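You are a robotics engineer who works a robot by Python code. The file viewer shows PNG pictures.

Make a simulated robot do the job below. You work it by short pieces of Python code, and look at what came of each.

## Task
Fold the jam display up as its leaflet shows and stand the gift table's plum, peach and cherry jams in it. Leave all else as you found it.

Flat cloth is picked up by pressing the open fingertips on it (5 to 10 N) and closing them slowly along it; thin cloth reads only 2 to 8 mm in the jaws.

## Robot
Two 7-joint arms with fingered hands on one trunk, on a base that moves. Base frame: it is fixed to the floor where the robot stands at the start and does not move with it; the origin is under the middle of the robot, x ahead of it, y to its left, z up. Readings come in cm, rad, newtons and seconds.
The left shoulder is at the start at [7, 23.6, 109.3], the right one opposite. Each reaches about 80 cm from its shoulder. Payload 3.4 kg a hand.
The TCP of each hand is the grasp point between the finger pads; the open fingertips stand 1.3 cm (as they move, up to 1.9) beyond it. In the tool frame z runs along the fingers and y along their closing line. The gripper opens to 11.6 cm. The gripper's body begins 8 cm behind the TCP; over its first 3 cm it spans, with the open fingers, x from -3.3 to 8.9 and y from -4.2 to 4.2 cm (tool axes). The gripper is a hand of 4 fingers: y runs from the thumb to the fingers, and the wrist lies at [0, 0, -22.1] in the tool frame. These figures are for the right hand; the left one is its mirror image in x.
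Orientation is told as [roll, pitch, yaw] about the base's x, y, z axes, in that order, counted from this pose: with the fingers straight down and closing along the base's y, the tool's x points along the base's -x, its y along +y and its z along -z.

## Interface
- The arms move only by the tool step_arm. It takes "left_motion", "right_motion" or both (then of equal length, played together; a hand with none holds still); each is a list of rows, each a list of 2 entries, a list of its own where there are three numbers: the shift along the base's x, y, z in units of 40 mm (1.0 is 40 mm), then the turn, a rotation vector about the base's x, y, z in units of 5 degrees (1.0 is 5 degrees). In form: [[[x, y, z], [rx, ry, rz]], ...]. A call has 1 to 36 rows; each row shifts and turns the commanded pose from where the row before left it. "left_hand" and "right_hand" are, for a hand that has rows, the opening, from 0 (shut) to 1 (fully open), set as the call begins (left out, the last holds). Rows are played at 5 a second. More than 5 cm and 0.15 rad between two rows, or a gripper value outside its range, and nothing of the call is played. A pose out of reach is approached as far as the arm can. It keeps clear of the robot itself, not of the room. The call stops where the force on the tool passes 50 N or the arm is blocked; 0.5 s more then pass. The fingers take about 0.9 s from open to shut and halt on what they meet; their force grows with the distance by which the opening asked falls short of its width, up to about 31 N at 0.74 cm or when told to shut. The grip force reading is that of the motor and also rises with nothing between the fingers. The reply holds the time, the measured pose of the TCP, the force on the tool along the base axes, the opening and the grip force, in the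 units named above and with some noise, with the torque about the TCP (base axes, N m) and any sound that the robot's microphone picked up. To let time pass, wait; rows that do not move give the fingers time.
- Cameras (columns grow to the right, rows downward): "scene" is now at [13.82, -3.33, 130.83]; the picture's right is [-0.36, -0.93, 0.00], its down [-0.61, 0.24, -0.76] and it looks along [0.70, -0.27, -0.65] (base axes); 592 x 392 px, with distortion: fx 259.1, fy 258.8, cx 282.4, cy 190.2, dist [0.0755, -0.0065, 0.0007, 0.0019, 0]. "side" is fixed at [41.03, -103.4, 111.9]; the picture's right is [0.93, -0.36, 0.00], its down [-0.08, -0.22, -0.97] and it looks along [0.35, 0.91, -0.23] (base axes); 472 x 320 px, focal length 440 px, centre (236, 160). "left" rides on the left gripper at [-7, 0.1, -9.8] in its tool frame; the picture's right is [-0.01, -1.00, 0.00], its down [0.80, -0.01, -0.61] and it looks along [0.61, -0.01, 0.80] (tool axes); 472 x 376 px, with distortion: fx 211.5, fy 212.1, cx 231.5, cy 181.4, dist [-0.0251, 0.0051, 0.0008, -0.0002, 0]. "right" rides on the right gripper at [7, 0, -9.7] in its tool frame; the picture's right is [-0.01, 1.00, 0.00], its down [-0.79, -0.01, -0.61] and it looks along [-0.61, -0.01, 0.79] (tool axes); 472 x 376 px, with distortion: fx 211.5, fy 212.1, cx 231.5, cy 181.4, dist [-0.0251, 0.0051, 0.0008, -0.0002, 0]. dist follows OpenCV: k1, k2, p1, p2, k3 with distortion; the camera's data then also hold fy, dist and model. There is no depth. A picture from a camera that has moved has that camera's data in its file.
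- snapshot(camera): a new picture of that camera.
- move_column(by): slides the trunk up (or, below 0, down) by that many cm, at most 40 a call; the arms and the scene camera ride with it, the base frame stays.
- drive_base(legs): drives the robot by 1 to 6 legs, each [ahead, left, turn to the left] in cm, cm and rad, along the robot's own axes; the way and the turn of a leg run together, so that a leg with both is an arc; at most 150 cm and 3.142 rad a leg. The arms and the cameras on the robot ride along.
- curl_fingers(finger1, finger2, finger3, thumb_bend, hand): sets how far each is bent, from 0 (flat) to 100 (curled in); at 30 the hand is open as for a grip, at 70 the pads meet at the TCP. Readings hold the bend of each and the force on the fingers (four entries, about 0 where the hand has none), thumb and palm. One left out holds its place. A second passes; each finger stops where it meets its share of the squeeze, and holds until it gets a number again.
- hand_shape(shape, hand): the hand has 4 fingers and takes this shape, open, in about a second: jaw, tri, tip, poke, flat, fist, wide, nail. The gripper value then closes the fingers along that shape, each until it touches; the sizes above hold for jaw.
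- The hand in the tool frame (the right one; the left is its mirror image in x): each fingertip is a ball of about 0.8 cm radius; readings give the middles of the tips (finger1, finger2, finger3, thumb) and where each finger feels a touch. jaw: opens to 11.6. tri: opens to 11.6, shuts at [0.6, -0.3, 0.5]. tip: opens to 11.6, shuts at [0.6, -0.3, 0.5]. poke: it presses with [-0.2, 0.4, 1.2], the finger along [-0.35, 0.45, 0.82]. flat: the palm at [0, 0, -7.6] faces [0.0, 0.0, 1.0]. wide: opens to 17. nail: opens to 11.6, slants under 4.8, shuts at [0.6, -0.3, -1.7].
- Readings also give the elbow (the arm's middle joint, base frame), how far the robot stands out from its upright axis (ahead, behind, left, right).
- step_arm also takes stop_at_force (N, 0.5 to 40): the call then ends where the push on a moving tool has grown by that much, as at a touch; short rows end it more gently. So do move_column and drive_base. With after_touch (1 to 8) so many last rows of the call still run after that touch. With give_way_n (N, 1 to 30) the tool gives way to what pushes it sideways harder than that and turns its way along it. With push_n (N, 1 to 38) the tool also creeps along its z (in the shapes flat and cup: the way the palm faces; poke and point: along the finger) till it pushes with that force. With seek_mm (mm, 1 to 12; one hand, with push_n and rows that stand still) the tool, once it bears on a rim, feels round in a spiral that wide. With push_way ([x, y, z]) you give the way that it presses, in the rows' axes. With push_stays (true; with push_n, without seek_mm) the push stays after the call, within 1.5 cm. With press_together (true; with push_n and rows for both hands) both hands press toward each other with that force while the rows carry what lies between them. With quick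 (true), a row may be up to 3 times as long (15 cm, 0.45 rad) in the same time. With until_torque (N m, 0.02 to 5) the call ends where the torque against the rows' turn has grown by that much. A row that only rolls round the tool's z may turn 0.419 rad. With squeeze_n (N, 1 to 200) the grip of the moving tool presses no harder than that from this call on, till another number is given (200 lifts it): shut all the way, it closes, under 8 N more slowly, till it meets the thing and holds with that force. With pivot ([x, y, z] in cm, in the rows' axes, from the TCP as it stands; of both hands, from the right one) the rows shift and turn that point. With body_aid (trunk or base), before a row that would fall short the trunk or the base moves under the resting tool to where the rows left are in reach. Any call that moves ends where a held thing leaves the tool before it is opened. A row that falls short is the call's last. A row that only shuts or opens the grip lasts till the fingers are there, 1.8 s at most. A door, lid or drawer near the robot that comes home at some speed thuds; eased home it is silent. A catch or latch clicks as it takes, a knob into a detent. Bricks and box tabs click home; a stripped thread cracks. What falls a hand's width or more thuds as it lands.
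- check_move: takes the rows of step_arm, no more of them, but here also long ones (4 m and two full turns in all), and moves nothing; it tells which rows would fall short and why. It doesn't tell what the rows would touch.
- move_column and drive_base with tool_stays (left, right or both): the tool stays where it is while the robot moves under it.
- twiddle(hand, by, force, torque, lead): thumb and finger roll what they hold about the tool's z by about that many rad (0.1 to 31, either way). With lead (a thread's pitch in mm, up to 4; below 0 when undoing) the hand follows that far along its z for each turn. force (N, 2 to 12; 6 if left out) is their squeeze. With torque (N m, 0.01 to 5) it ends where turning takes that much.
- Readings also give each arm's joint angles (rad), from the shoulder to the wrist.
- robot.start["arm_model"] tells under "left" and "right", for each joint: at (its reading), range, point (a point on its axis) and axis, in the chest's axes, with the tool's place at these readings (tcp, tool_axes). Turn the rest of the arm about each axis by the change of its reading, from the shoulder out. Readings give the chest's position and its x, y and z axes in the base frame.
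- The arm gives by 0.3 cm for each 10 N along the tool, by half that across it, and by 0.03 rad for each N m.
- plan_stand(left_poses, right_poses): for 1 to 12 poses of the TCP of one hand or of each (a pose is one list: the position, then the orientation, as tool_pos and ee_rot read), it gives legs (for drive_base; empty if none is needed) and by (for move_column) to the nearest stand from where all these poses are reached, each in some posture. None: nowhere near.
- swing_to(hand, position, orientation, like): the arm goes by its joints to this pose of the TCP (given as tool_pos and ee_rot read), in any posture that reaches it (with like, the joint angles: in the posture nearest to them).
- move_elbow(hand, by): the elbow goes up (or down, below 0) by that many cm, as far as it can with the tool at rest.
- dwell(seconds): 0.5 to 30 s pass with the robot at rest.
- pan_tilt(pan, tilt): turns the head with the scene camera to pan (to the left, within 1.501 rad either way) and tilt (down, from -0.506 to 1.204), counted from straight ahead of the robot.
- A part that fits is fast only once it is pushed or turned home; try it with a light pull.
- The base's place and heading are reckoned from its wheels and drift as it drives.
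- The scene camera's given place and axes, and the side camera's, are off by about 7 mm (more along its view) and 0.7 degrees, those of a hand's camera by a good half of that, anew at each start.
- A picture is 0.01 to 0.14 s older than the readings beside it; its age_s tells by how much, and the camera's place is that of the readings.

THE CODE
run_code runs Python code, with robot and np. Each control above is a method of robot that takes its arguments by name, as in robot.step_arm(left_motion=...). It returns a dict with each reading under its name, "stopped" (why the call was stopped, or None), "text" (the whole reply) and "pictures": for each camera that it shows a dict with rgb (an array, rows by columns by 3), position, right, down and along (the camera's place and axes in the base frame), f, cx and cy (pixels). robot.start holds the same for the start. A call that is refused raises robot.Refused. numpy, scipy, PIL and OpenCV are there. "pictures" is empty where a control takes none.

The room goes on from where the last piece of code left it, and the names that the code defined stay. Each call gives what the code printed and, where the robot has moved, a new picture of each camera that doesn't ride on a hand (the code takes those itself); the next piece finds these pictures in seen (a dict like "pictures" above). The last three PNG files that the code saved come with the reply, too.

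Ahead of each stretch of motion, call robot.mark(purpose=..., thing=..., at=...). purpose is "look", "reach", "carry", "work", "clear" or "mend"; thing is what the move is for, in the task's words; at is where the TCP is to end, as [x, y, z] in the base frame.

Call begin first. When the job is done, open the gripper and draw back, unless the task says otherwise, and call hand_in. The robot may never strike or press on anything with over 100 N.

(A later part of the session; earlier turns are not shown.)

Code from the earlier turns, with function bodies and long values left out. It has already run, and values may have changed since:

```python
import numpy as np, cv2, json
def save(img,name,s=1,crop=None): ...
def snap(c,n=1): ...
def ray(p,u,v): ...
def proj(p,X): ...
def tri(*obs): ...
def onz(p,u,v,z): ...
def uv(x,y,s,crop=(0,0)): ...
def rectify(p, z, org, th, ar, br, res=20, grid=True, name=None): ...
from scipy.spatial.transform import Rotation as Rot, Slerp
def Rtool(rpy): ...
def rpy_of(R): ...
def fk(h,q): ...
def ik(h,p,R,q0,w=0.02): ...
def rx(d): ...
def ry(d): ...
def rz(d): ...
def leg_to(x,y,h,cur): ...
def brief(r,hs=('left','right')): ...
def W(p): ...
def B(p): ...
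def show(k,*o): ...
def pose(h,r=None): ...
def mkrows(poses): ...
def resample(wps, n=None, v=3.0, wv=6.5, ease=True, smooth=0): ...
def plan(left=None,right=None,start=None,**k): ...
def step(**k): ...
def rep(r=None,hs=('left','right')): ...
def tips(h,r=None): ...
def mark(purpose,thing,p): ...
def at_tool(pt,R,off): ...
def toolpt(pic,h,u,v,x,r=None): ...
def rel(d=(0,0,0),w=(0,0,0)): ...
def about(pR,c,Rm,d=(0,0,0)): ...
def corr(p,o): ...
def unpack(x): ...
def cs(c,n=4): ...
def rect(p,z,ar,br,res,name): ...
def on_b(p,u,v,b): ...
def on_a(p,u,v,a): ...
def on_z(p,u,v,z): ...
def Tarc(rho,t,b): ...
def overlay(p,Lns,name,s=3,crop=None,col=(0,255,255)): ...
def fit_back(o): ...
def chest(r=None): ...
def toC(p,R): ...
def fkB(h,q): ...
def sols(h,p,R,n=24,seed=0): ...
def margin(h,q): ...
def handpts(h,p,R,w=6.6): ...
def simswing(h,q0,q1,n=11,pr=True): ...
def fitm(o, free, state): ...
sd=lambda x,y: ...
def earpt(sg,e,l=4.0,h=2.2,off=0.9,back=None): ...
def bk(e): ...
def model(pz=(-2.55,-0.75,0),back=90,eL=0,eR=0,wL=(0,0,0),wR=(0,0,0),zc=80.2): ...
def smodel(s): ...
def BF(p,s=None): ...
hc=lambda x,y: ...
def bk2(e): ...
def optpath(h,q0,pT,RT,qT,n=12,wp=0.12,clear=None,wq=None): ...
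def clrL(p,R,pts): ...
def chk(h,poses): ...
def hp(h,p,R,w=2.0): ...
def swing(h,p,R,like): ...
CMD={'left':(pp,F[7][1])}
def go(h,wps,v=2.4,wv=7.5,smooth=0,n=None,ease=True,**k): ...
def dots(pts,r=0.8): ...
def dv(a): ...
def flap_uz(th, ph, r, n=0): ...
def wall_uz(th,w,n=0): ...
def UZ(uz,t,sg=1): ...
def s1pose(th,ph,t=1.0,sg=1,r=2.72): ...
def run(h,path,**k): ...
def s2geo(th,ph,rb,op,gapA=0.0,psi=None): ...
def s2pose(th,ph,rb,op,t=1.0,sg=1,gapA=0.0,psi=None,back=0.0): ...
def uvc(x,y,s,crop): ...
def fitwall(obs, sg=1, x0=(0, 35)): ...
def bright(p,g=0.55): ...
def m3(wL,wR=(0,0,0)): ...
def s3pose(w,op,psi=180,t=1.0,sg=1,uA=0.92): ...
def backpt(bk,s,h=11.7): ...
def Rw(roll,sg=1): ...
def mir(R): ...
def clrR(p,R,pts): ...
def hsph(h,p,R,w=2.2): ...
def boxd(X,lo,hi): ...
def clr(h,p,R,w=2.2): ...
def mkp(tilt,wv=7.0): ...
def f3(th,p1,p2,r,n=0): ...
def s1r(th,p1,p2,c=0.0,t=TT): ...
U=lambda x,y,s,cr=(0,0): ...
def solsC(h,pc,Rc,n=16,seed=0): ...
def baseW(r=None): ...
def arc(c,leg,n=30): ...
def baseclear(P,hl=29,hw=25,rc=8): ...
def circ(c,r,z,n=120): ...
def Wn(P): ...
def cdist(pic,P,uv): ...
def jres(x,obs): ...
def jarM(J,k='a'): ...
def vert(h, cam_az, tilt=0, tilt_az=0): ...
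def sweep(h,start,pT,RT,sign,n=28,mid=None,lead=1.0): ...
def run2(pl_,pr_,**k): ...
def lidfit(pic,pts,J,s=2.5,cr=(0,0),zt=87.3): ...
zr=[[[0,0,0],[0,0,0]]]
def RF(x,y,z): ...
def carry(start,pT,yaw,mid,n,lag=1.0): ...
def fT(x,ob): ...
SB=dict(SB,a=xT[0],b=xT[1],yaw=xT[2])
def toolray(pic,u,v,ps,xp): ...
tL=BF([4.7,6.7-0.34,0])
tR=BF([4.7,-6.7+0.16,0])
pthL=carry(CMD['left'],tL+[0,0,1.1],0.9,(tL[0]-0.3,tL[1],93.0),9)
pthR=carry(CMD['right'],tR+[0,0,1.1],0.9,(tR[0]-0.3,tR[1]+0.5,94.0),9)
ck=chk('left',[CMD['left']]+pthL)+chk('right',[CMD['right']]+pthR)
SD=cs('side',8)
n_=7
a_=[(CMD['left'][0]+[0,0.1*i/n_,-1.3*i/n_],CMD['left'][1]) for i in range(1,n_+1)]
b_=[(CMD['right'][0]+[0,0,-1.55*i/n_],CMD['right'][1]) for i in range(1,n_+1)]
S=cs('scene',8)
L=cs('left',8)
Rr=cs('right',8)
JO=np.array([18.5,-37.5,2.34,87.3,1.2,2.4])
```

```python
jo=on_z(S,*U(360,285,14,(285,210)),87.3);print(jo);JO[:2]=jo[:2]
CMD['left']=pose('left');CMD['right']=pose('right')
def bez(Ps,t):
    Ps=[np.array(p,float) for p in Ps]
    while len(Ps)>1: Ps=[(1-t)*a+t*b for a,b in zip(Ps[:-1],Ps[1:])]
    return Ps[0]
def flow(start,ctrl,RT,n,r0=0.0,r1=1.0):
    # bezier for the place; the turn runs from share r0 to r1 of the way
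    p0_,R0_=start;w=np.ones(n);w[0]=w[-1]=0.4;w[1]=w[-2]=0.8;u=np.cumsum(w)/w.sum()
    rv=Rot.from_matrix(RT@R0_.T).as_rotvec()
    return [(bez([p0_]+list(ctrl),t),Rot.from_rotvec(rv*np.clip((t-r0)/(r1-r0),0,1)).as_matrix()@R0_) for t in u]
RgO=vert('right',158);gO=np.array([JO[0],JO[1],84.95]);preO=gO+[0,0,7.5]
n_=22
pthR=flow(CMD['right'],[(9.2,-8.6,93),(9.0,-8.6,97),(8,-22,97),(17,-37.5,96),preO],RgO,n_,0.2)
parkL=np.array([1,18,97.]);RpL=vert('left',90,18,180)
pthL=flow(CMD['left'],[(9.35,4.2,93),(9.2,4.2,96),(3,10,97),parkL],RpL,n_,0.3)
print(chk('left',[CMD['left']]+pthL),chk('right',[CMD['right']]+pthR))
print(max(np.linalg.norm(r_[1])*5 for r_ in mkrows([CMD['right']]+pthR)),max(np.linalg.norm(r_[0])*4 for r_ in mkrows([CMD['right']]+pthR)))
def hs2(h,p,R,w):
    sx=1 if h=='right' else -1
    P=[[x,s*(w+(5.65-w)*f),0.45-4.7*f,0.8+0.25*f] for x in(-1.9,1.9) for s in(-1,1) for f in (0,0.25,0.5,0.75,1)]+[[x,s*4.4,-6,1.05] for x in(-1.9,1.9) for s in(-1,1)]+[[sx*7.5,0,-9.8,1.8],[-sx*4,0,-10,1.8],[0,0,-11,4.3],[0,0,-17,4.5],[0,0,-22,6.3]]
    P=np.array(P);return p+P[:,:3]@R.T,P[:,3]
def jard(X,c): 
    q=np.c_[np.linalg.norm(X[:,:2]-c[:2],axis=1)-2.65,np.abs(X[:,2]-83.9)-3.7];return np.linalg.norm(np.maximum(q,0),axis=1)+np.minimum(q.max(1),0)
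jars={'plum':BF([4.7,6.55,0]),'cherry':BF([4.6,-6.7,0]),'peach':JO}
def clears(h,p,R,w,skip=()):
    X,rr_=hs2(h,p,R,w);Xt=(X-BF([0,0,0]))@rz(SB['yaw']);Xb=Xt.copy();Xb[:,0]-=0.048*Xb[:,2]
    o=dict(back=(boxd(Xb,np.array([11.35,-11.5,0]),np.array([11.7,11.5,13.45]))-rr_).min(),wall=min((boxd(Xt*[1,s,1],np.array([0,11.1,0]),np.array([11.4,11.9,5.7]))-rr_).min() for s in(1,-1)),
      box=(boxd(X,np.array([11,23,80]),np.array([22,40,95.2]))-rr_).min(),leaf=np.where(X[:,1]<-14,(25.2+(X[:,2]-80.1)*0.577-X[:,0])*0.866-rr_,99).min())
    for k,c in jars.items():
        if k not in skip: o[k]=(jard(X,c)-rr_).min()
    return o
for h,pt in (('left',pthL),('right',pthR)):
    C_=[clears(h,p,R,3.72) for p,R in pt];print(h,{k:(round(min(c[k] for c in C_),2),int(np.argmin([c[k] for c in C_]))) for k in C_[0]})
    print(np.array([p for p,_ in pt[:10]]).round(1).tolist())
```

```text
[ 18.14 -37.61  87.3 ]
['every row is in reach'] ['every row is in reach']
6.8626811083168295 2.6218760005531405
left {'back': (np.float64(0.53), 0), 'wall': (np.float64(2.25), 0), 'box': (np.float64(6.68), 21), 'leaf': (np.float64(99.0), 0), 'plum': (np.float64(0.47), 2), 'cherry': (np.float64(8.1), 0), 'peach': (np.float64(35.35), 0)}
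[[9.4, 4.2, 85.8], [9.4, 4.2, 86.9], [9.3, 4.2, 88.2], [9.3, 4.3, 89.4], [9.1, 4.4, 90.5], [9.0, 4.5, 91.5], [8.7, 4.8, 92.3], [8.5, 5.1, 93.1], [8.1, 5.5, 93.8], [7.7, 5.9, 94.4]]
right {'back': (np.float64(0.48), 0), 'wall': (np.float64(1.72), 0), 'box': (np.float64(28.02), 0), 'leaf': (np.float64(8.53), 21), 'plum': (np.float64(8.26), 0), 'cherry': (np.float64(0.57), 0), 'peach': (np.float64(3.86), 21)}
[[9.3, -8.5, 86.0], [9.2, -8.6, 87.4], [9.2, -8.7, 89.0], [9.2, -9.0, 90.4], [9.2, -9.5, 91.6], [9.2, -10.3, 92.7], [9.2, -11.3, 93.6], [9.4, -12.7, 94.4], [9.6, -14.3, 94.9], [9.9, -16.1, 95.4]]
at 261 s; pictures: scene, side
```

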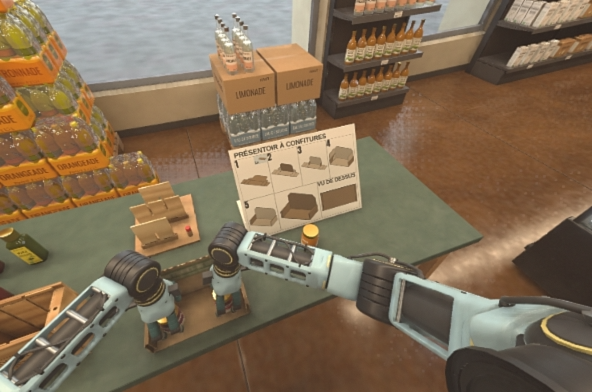

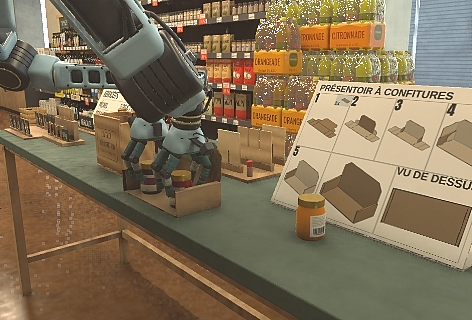

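```python
mark('reach','peach jam',gO)
r=run2(pthL,pthR);rep()
S=cs('scene',8);L=cs('left',8);Rr=cs('right',12);SD=cs('side',8)
overlay(Rr,jarM(JO),'a.png',2.5);save(SD['rgb'],'b.png',5,(100,110,350,260))
```

```text
t 265.3 stopped None chest z 131.08
left [ 0.97 18.05 97.04] z [ 0.3   0.   -0.95] y [-0.95 -0.   -0.3 ] F [-0.2 -0.7 -0.2] w 5.81 ff [0.0, 0.0, 0.0, 0.0, 0.0, 0.0] q [ 0.09  1.5  -0.62  2.44  0.82 -1.14 -2.05] elb [-24.  41. 128.]
right [ 18.14 -37.59  92.46] z [-0.01 -0.   -1.  ] y [ 0.38  0.93 -0.  ] F [ 1.1  0.6 -0.6] w 5.83 ff [0.0, 0.1, 0.0, 0.0, 0.1, 0.1] q [ 0.62  0.41 -0.44  1.3   0.58 -1.75 -0.93] elb [-12. -44. 112.]
   left joints allow a turn about the tool's z of : [0.873, -6.283]
   right joints allow a turn about the tool's z of : [4.538, -2.269]
at 265 s; pictures: scene, side, a.png, b.png
```

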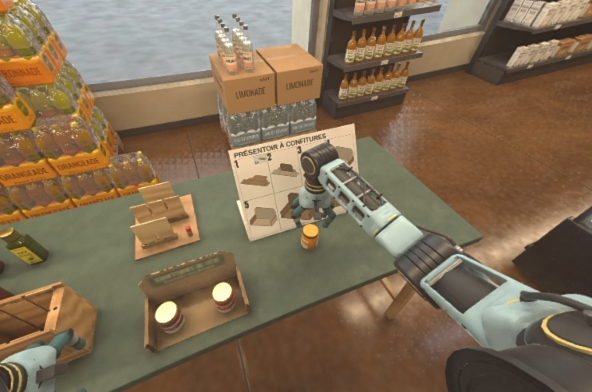

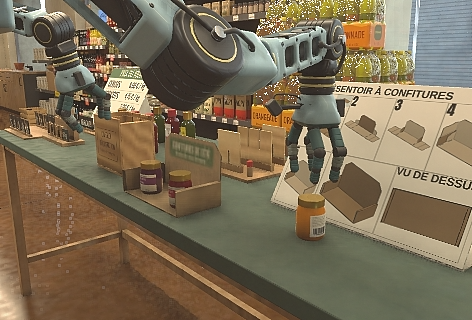

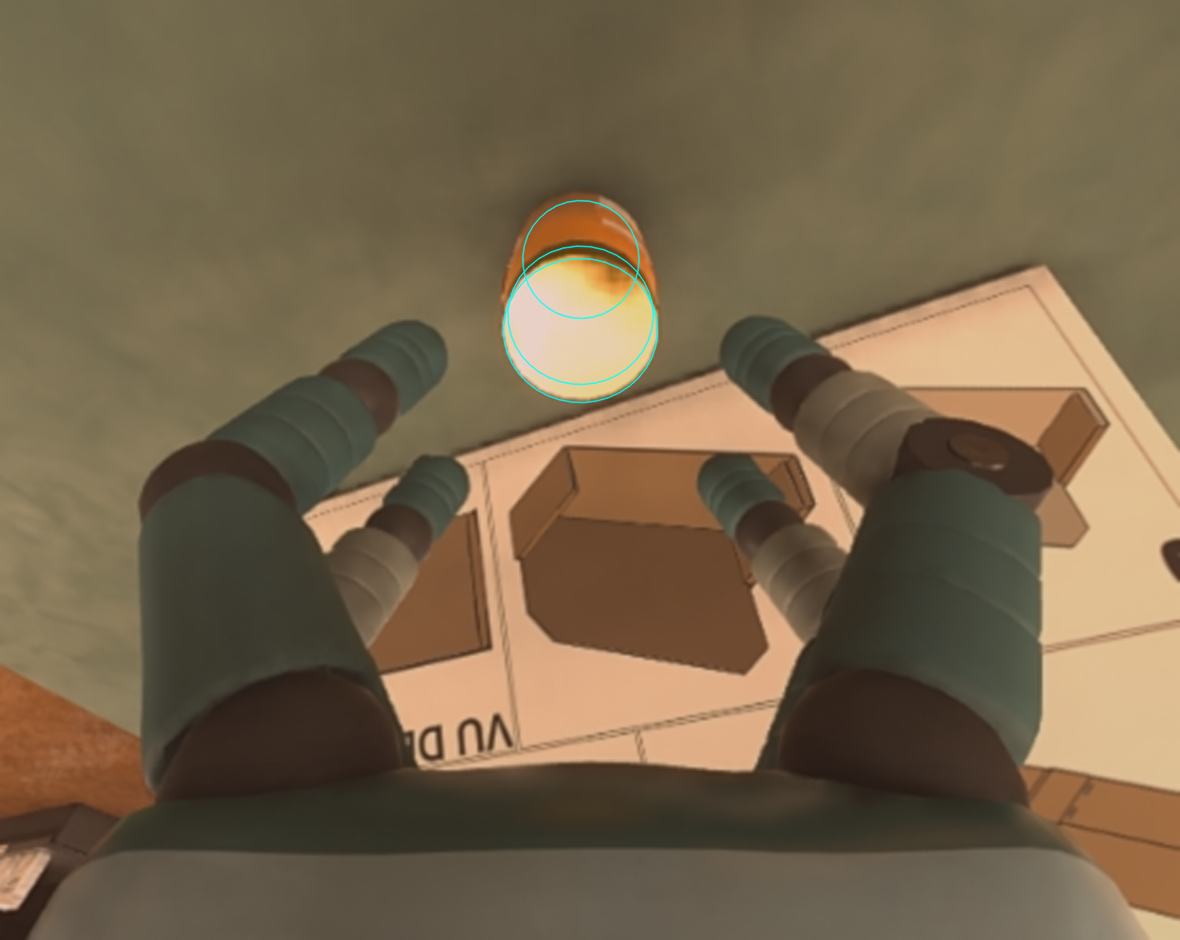

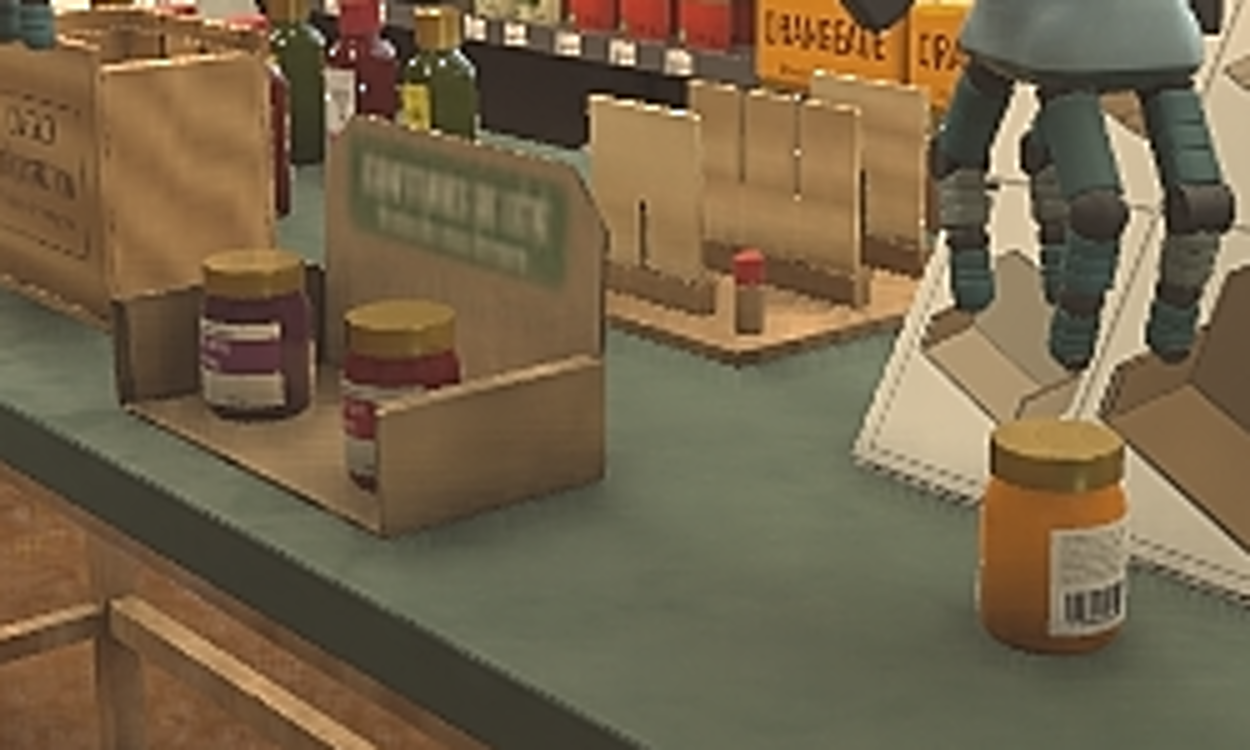

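```python
gO2=gO+0.3*np.array([np.cos(np.radians(158)),np.sin(np.radians(158)),0])
mark('reach','peach jam',gO2)
r=run('right',resample([CMD['right'],(gO2,RgO)],n=6)[1:],right_hand=0.6);rep(hs=('right',))
assert r['stopped'] is None and np.abs(r['right_ft_force']).max()<4
r=step(right_motion=zr*3,right_hand=0,squeeze_n=18);rep(hs=('right',));print(r['right_fingertips'],r['right_finger_force'])
gripO=pose('right');Rr=cs('right',4);S=cs('scene',12);L=cs('left',8)
save(Rr['rgb'],'c.png',1.7)
JPl=np.r_[jars['plum'][:2],2.34,87.55,1.2,2.4];JCh=np.r_[jars['cherry'][:2],2.34,87.55,1.2,2.4]
overlay(S,{**m3((90,80,100),(90,80,100)),**jarM(JPl,'p'),**jarM(JCh,'c')},'a.png',8,(130,240,270,365))
```

```text
t 267.0 stopped None chest z 131.08
right [ 17.92 -37.56  85.05] z [-0. -0. -1.] y [ 0.37  0.93 -0.  ] F [-0.8  0.1  0.4] w 6.89 ff [0.0, 0.0, 0.1, 0.0, 0.0, 0.0] q [ 0.58  0.36 -0.48  1.11  0.54 -1.54 -0.98] elb [-12. -43. 111.]
   right joints allow a turn about the tool's z of : [4.538, -2.094]
t 269.1 stopped None chest z 131.08
right [ 17.9  -37.59  85.01] z [-0. -0. -1.] y [ 0.37  0.93 -0.  ] F [-0.2  0.2  0.9] w 3.34 ff [11.0, 11.6, 10.7, 0.1, 10.9, 0.0] q [ 0.58  0.36 -0.48  1.12  0.54 -1.54 -0.98] elb [-12. -42. 111.]
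   left_mean force : [0.03, 0.17, -0.01]
   right_mean force : [-0.02, 0.04, 0.26]
   right_touch : [[1.6, 2.04, 0.39], [-1.56, 2.13, 0.46], [-1.57, -2.0, 0.41], [1.62, -1.87, 0.37]]
   right joints allow a turn about the tool's z of : [4.538, -2.094]
[[1.9, 2.37, 0.39], [-1.9, 2.51, 0.55], [-1.91, -2.36, 0.44], [1.91, -2.3, 0.42]] 12.7
at 269 s; pictures: scene, side, c.png, a.png
```

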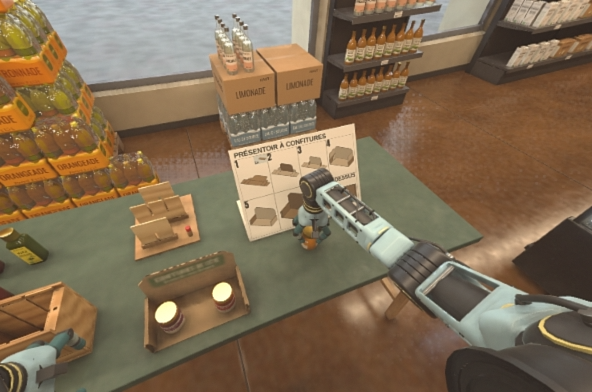

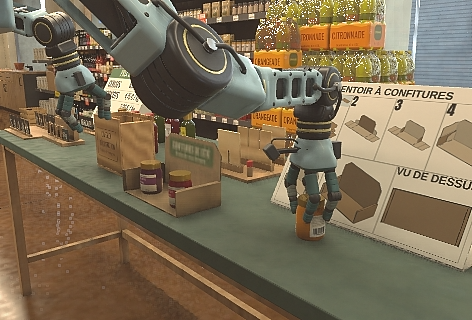

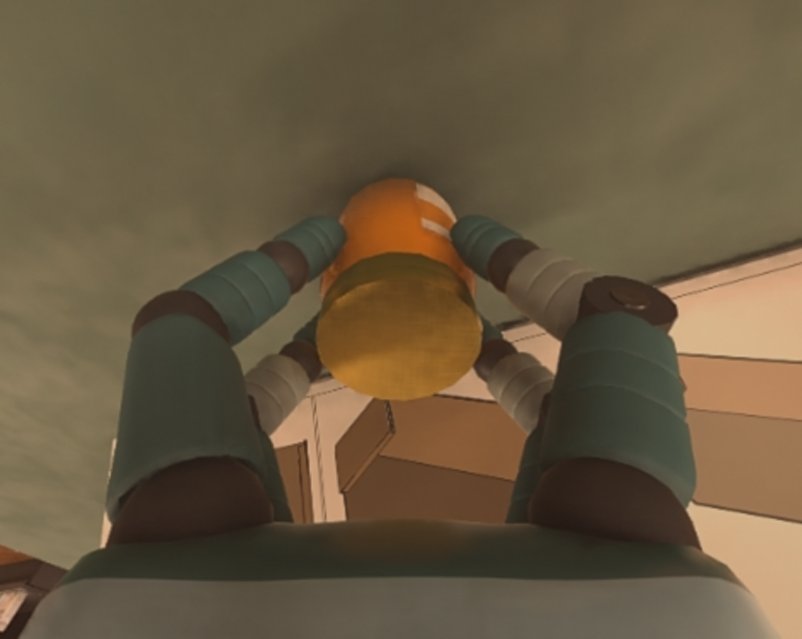

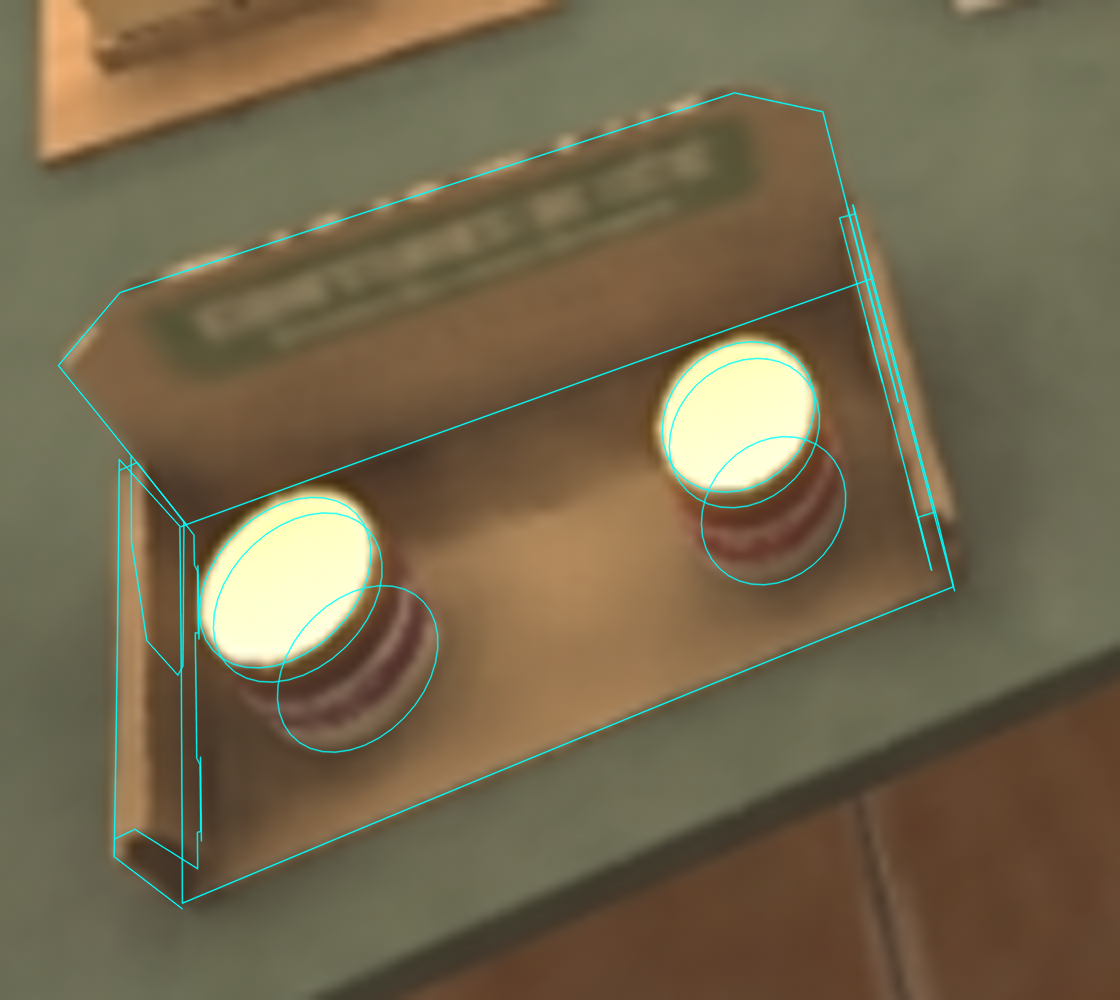

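```python
tO=BF([4.65,-0.08,0]);tO[2]=85.28
RpO=vert('right',270+SB['yaw'])
def along(wps,n):
    # even pace along a dense path, eased at both ends
    P=np.array([p for p,_ in wps]);a=np.array([Rot.from_matrix(b[1]@a[1].T).magnitude() for a,b in zip(wps[:-1],wps[1:])])
    return resample(wps,n=n,v=2.4,wv=7.5)[1:]
p0_=CMD['right'][0]
seg1=[bez([p0_,p0_+[0,0,6],(9,-25,95),(8.6,-9,94.6)],t) for t in np.linspace(0,1,21)]
seg2=[bez([seg1[-1],(8.5,-3,94.5),(tO[0]-0.2,tO[1],95),tO+[0,0,5.5]],t) for t in np.linspace(0,1,9)[1:]]
seg3=[tO+[0,0,z_] for z_ in (4,2.5,1.1)]
Pp=seg1+seg2+seg3
ys=np.r_[np.clip((np.linspace(0,1,21)-0.08)/0.92,0,1),np.ones(11)]*(270+SB['yaw']-158)
pthR=resample([(p,rz(y)@RgO) for p,y in zip(Pp,ys)],v=2.4,wv=7.3)[1:]
print(len(pthR),chk('right',[CMD['right']]+pthR),max(np.linalg.norm(r_[1])*5 for r_ in mkrows([CMD['right']]+pthR)))
C_=[clears('right',p,R,2.4,skip=('peach',)) for p,R in pthR];print({k:(round(min(c[k] for c in C_),2),int(np.argmin([c[k] for c in C_]))) for k in C_[0]})
for p,R in pthR:
    d=[max(np.linalg.norm(p[:2]-jars[k][:2])-5.3,p[2]-4.9-87.6) for k in('plum','cherry')]
    print(p.round(1),np.round(d,1))
```

```text
25 ['every row is in reach'] 6.929268384401625
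{'back': (np.float64(0.5), 24), 'wall': (np.float64(7.34), 13), 'box': (np.float64(19.35), 24), 'leaf': (np.float64(5.96), 0), 'plum': (np.float64(1.83), 23), 'cherry': (np.float64(1.82), 23)}
[ 17.8 -37.4  85.9] [37.5 24.7]
[ 17.5 -36.9  87.1] [37.  24.1]
[ 17.1 -36.3  88. ] [36.3 23.4]
[ 16.6 -35.5  88.9] [35.4 22.5]
[ 16.  -34.5  89.7] [34.3 21.4]
[ 15.3 -33.2  90.5] [33. 20.]
[ 14.6 -31.8  91.2] [31.5 18.5]
[ 13.8 -30.2  91.8] [29.8 16.8]
[ 13.1 -28.5  92.4] [28.  14.9]
[ 12.3 -26.6  92.9] [26.  12.9]
[ 11.5 -24.6  93.4] [23.9 10.8]
[ 10.8 -22.4  93.8] [21.7  8.6]
[ 10.2 -20.3  94.1] [19.5  6.3]
[  9.7 -18.1  94.3] [17.3  4.1]
[  9.3 -15.8  94.5] [15.1  2. ]
[  8.9 -13.6  94.6] [12.9  2.1]
[  8.7 -11.3  94.6] [10.6  2.1]
[ 8.6 -9.  94.6] [8.3 2.1]
[ 8.6 -6.8 94.6] [6.1 2.1]
[ 8.7 -4.5 94.5] [3.8 2. ]
[ 9.  -2.5 93.6] [1.8 1.1]
[ 9.3 -2.1 91.4] [1.4 1.3]
[ 9.3 -2.1 89.1] [1.3 1.3]
[ 9.3 -2.1 87.3] [1.3 1.3]
[ 9.3 -2.1 86.4] [1.3 1.3]
at 269 s; pictures: scene, side
```

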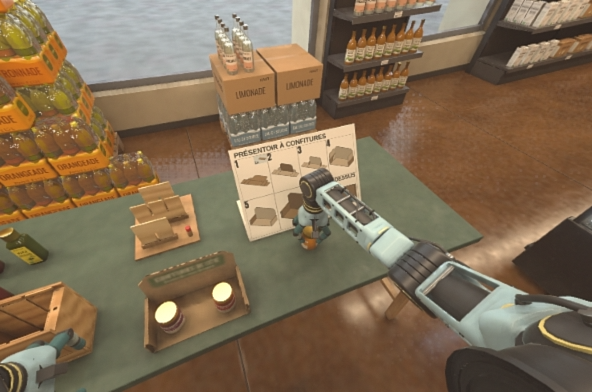

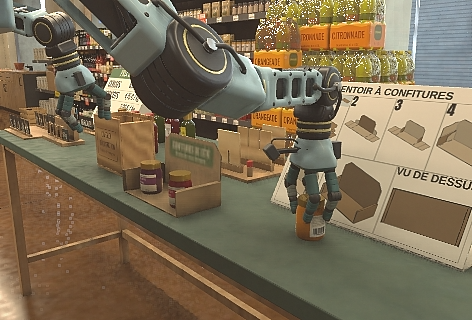

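```python
seg2=[bez([seg1[-1],(8.5,-4,94.5),(tO[0]-0.2,tO[1],94.6),tO+[0,0,7.7]],t) for t in np.linspace(0,1,9)[1:]]
pthR=resample([(p,rz(y)@RgO) for p,y in zip(seg1+seg2,ys)],v=2.4,wv=7.3)[1:]
mark('carry','peach jam',tO)
r=run('right',pthR);rep(hs=('right',))
S=cs('scene',8);L=cs('left',12);Rr=cs('right',8);SD=cs('side',8)
overlay(Rr,{**m3((90,80,100),(90,80,100)),**jarM(JPl,'p'),**jarM(JCh,'c')},'a.png',2.5);save(L['rgb'],'b.png',2.5)
```

```text
t 274.0 stopped None chest z 130.97
right [ 9.32 -1.96 92.81] z [-0.01 -0.   -1.  ] y [-1.    0.01  0.01] F [ 0.2  0.  -2.4] w 3.3 ff [16.8, 17.8, 16.8, 0.0, 17.6, 0.1] q [ 0.84 -0.15 -1.12  1.15  0.68 -1.68 -2.08] elb [ -7. -27. 114.]
   right_touch : [[1.53, 1.97, 0.42], [-1.59, 2.13, 0.4], [-1.61, -2.06, 0.42], [1.62, -1.81, 0.33]]
   right joints allow a turn about the tool's z of : [1.222, -1.047]
at 274 s; pictures: scene, side, a.png, b.png
```

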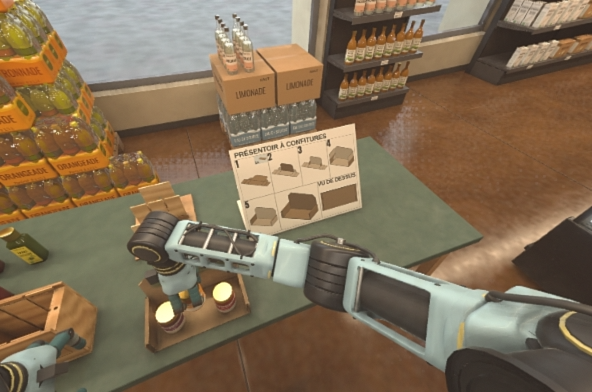

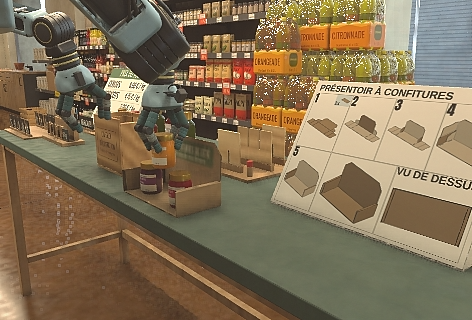

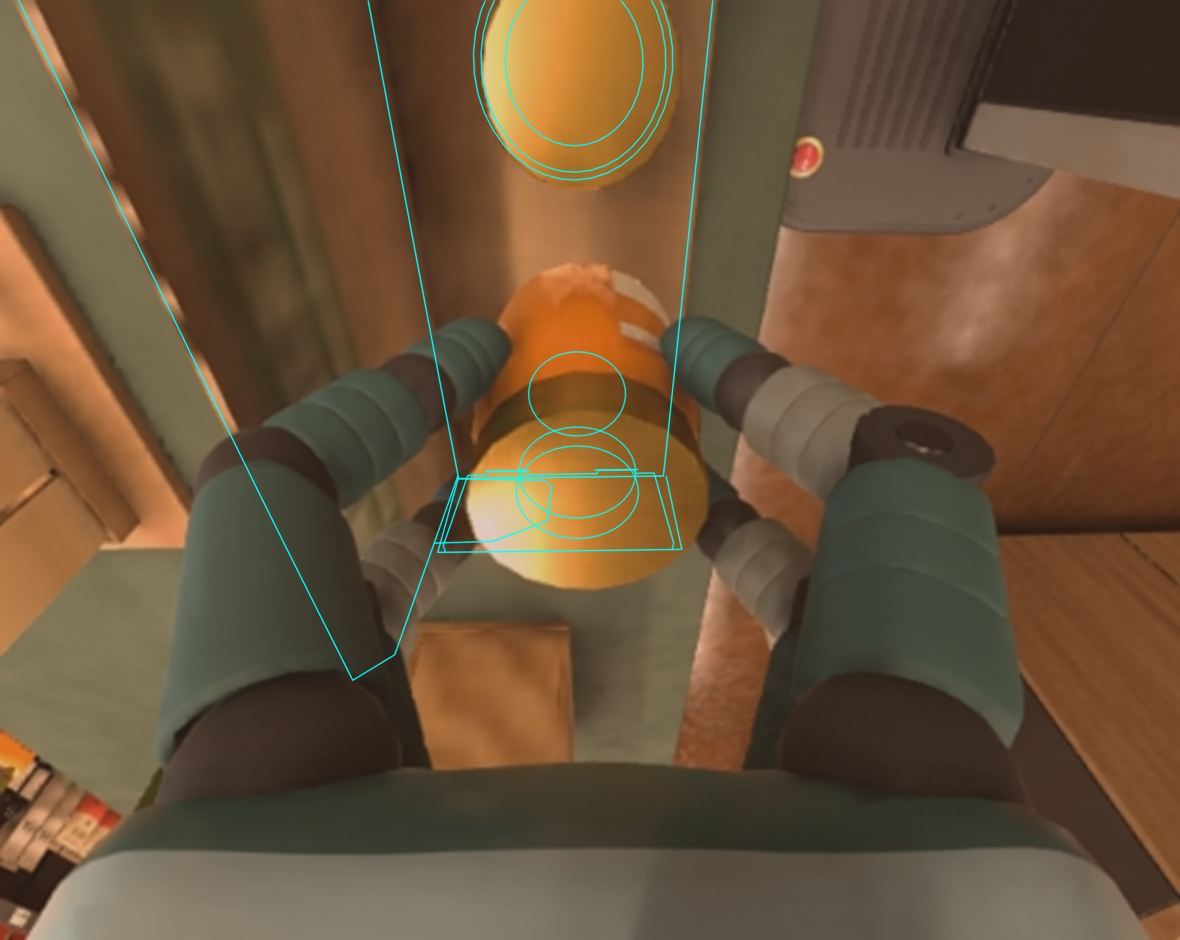

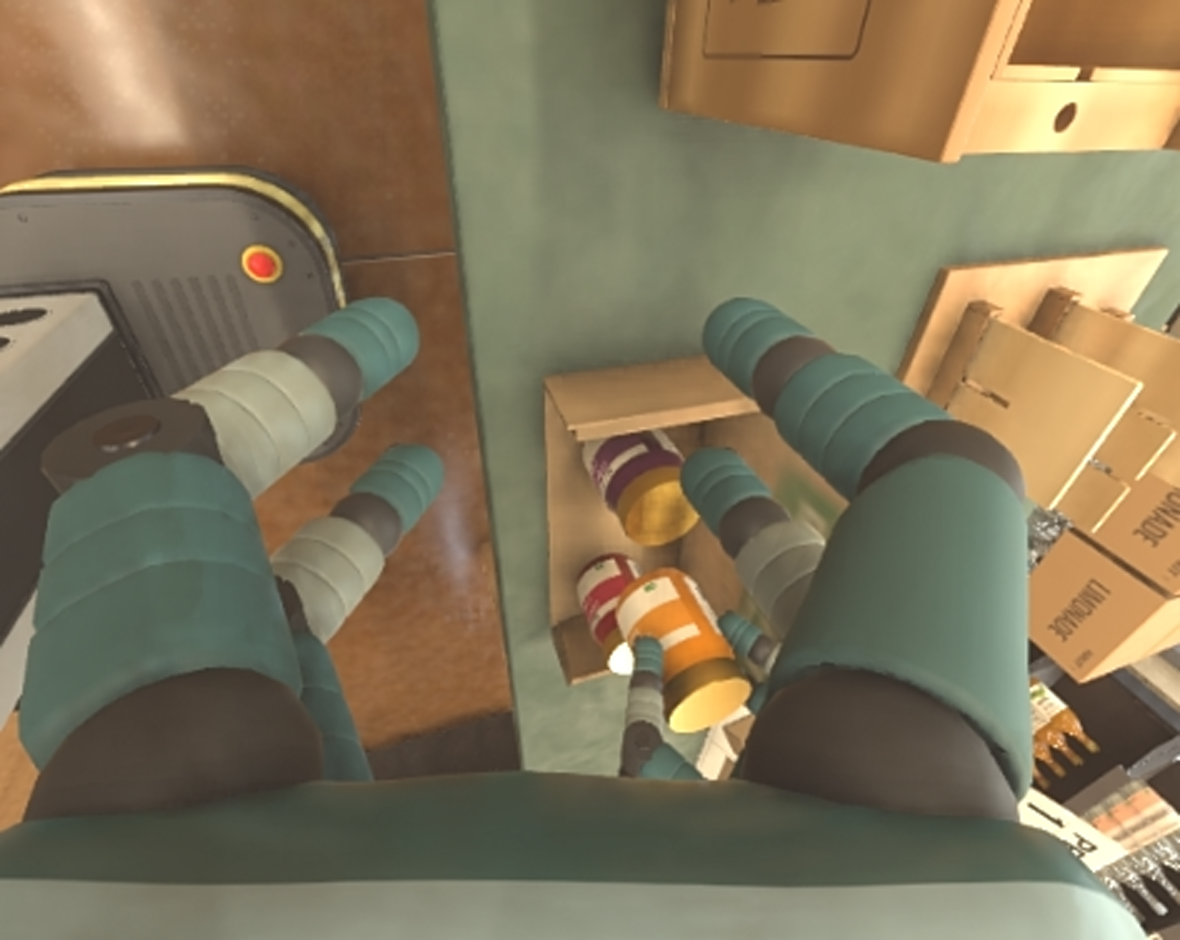

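```python
zs=[92.5,91.5,90.3,89.1,87.9,86.9,86.2,85.8,85.6,85.4,85.2,85.05,84.9]
pthR=[(np.array([CMD['right'][0][0],CMD['right'][0][1]-0.05,z_]),CMD['right'][1]) for z_ in zs]
ck=chk('right',[CMD['right']]+pthR);print(ck);assert ck==['every row is in reach']
mark('carry','peach jam',tO)
r=run('right',pthR,stop_at_force=4);rep(hs=('right',))
Rr=cs('right',8);SD=cs('side',8);L=cs('left',8)
save(np.hstack([L['rgb'],Rr['rgb']]),'c.png',1.7);save(SD['rgb'],'b.png',7,(100,110,240,230))
```

```text
['every row is in reach']
t 278.5 stopped stopped in row 13 (right hand): the force on the tool changed by as much as was asked; the commanded pose now lies on the row's line, as far along as the tool got chest z 130.97
right [ 9.29 -2.11 85.36] z [-0.01 -0.   -1.  ] y [-1.    0.01  0.01] F [-0.1 -0.3 -0.7] w 3.36 ff [18.1, 19.4, 18.1, 0.0, 18.7, 0.0] q [ 0.78 -0.21 -1.17  0.9   0.64 -1.46 -2.15] elb [ -9. -26. 113.]
   right_touch : [[1.58, 1.98, 0.42], [-1.61, 2.02, 0.4], [-1.64, -1.99, 0.41], [1.68, -1.93, 0.44]]
   right joints allow a turn about the tool's z of : [0.873, -0.873]
   stopped in row 13 (right hand) : the force on the tool changed by as much as was asked; the commanded pose now lies on the row's line, as far along as the tool got
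at 278 s; pictures: scene, side, c.png, b.png
```

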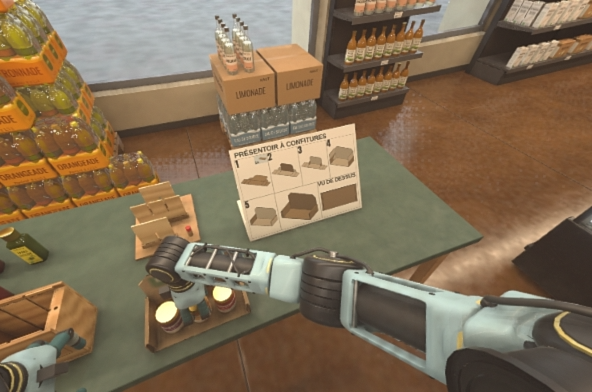

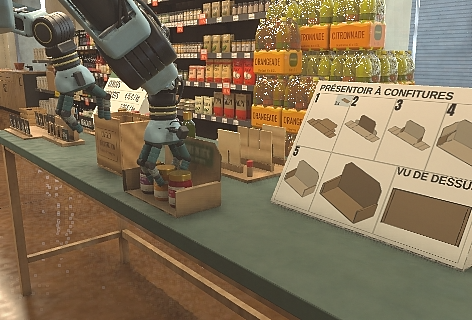

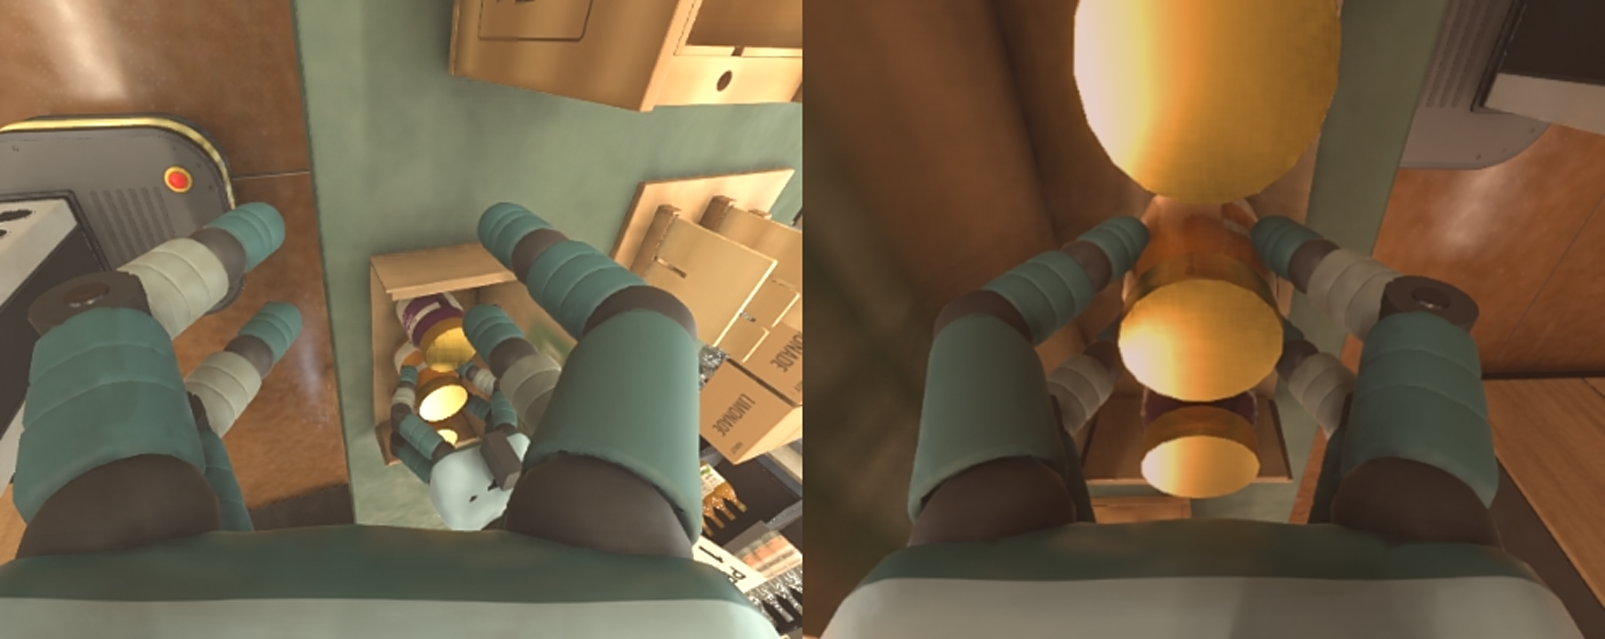

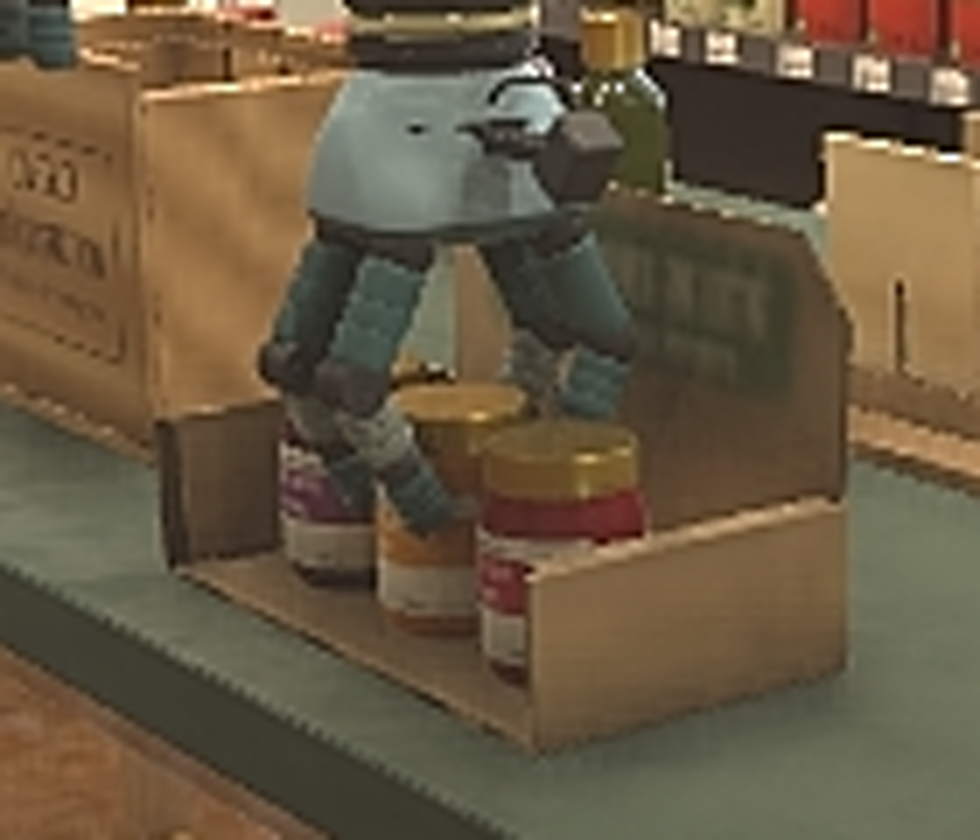

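```python
CMD['right']=pose('right')
parkR=np.array([0,-20,97.]);RpR=vert('right',270,18,180);p0_=CMD['right'][0]
pthR=flow(CMD['right'],[p0_+[0,0,8],p0_+[-0.2,0,11],(3,-9,97),parkR],RpR,15,0.3)
jars['peach']=np.array([9.3,-2.1,0])
ck=chk('right',[CMD['right']]+pthR);print(ck);assert ck==['every row is in reach']
C_=[clears('right',p,R,3.65) for p,R in pthR];mn={k:round(min(c[k] for c in C_),2) for k in C_[0]};print(mn);assert min(mn.values())>0.3
mark('clear','peach jam',parkR)
r=step(right_motion=zr,right_hand=0.49);rep(hs=('right',))
assert max(r['right_finger forces'])<1
r=run('right',pthR);rep()
S=cs('scene',12);L=cs('left',12);Rr=cs('right',16);SD=cs('side',12)
save(S['rgb'],'a.png',2.7);save(SD['rgb'],'b.png',7,(100,110,240,230));save(Rr['rgb'],'c.png',3)
```

```text
['every row is in reach']
{'back': np.float64(0.52), 'wall': np.float64(8.25), 'box': np.float64(19.37), 'leaf': np.float64(24.45), 'plum': np.float64(2.52), 'cherry': np.float64(2.42), 'peach': np.float64(0.61)}
t 279.6 stopped None chest z 130.98
right [ 9.36 -2.12 85.34] z [-0.01 -0.   -1.  ] y [-1.    0.01  0.01] F [ 0.7 -0.   0.1] w 5.62 ff [0.0, 0.0, 0.0, 0.1, 0.0, 0.0] q [ 0.78 -0.2  -1.17  0.91  0.64 -1.47 -2.15] elb [ -9. -26. 113.]
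   left_mean force : [0.05, 0.07, 0.11]
   right_mean force : [-0.25, 0.18, -0.37]
   right joints allow a turn about the tool's z of : [0.873, -0.873]
t 283.0 stopped None chest z 131.04
left [ 0.99 18.15 97.03] z [ 0.3   0.01 -0.95] y [-0.95 -0.   -0.3 ] F [ 0.4 -0.1  0.1] w 5.81 ff [0.0, 0.0, 0.0, 0.1, 0.0, 0.0] q [ 0.09  1.5  -0.62  2.44  0.83 -1.15 -2.06] elb [-24.  41. 128.]
right [ -0.13 -20.05  96.92] z [ 0.31  0.   -0.95] y [-0.95 -0.01 -0.31] F [0.6 0.4 0. ] w 5.62 ff [0.0, 0.1, 0.0, 0.1, 0.1, 0.0] q [ 0.55  0.67 -1.15  2.33  0.49 -1.75 -1.87] elb [-16. -49. 112.]
   right joints allow a turn about the tool's z of : [3.665, -2.094]
at 283 s; pictures: scene, side, a.png, b.png, c.png
```

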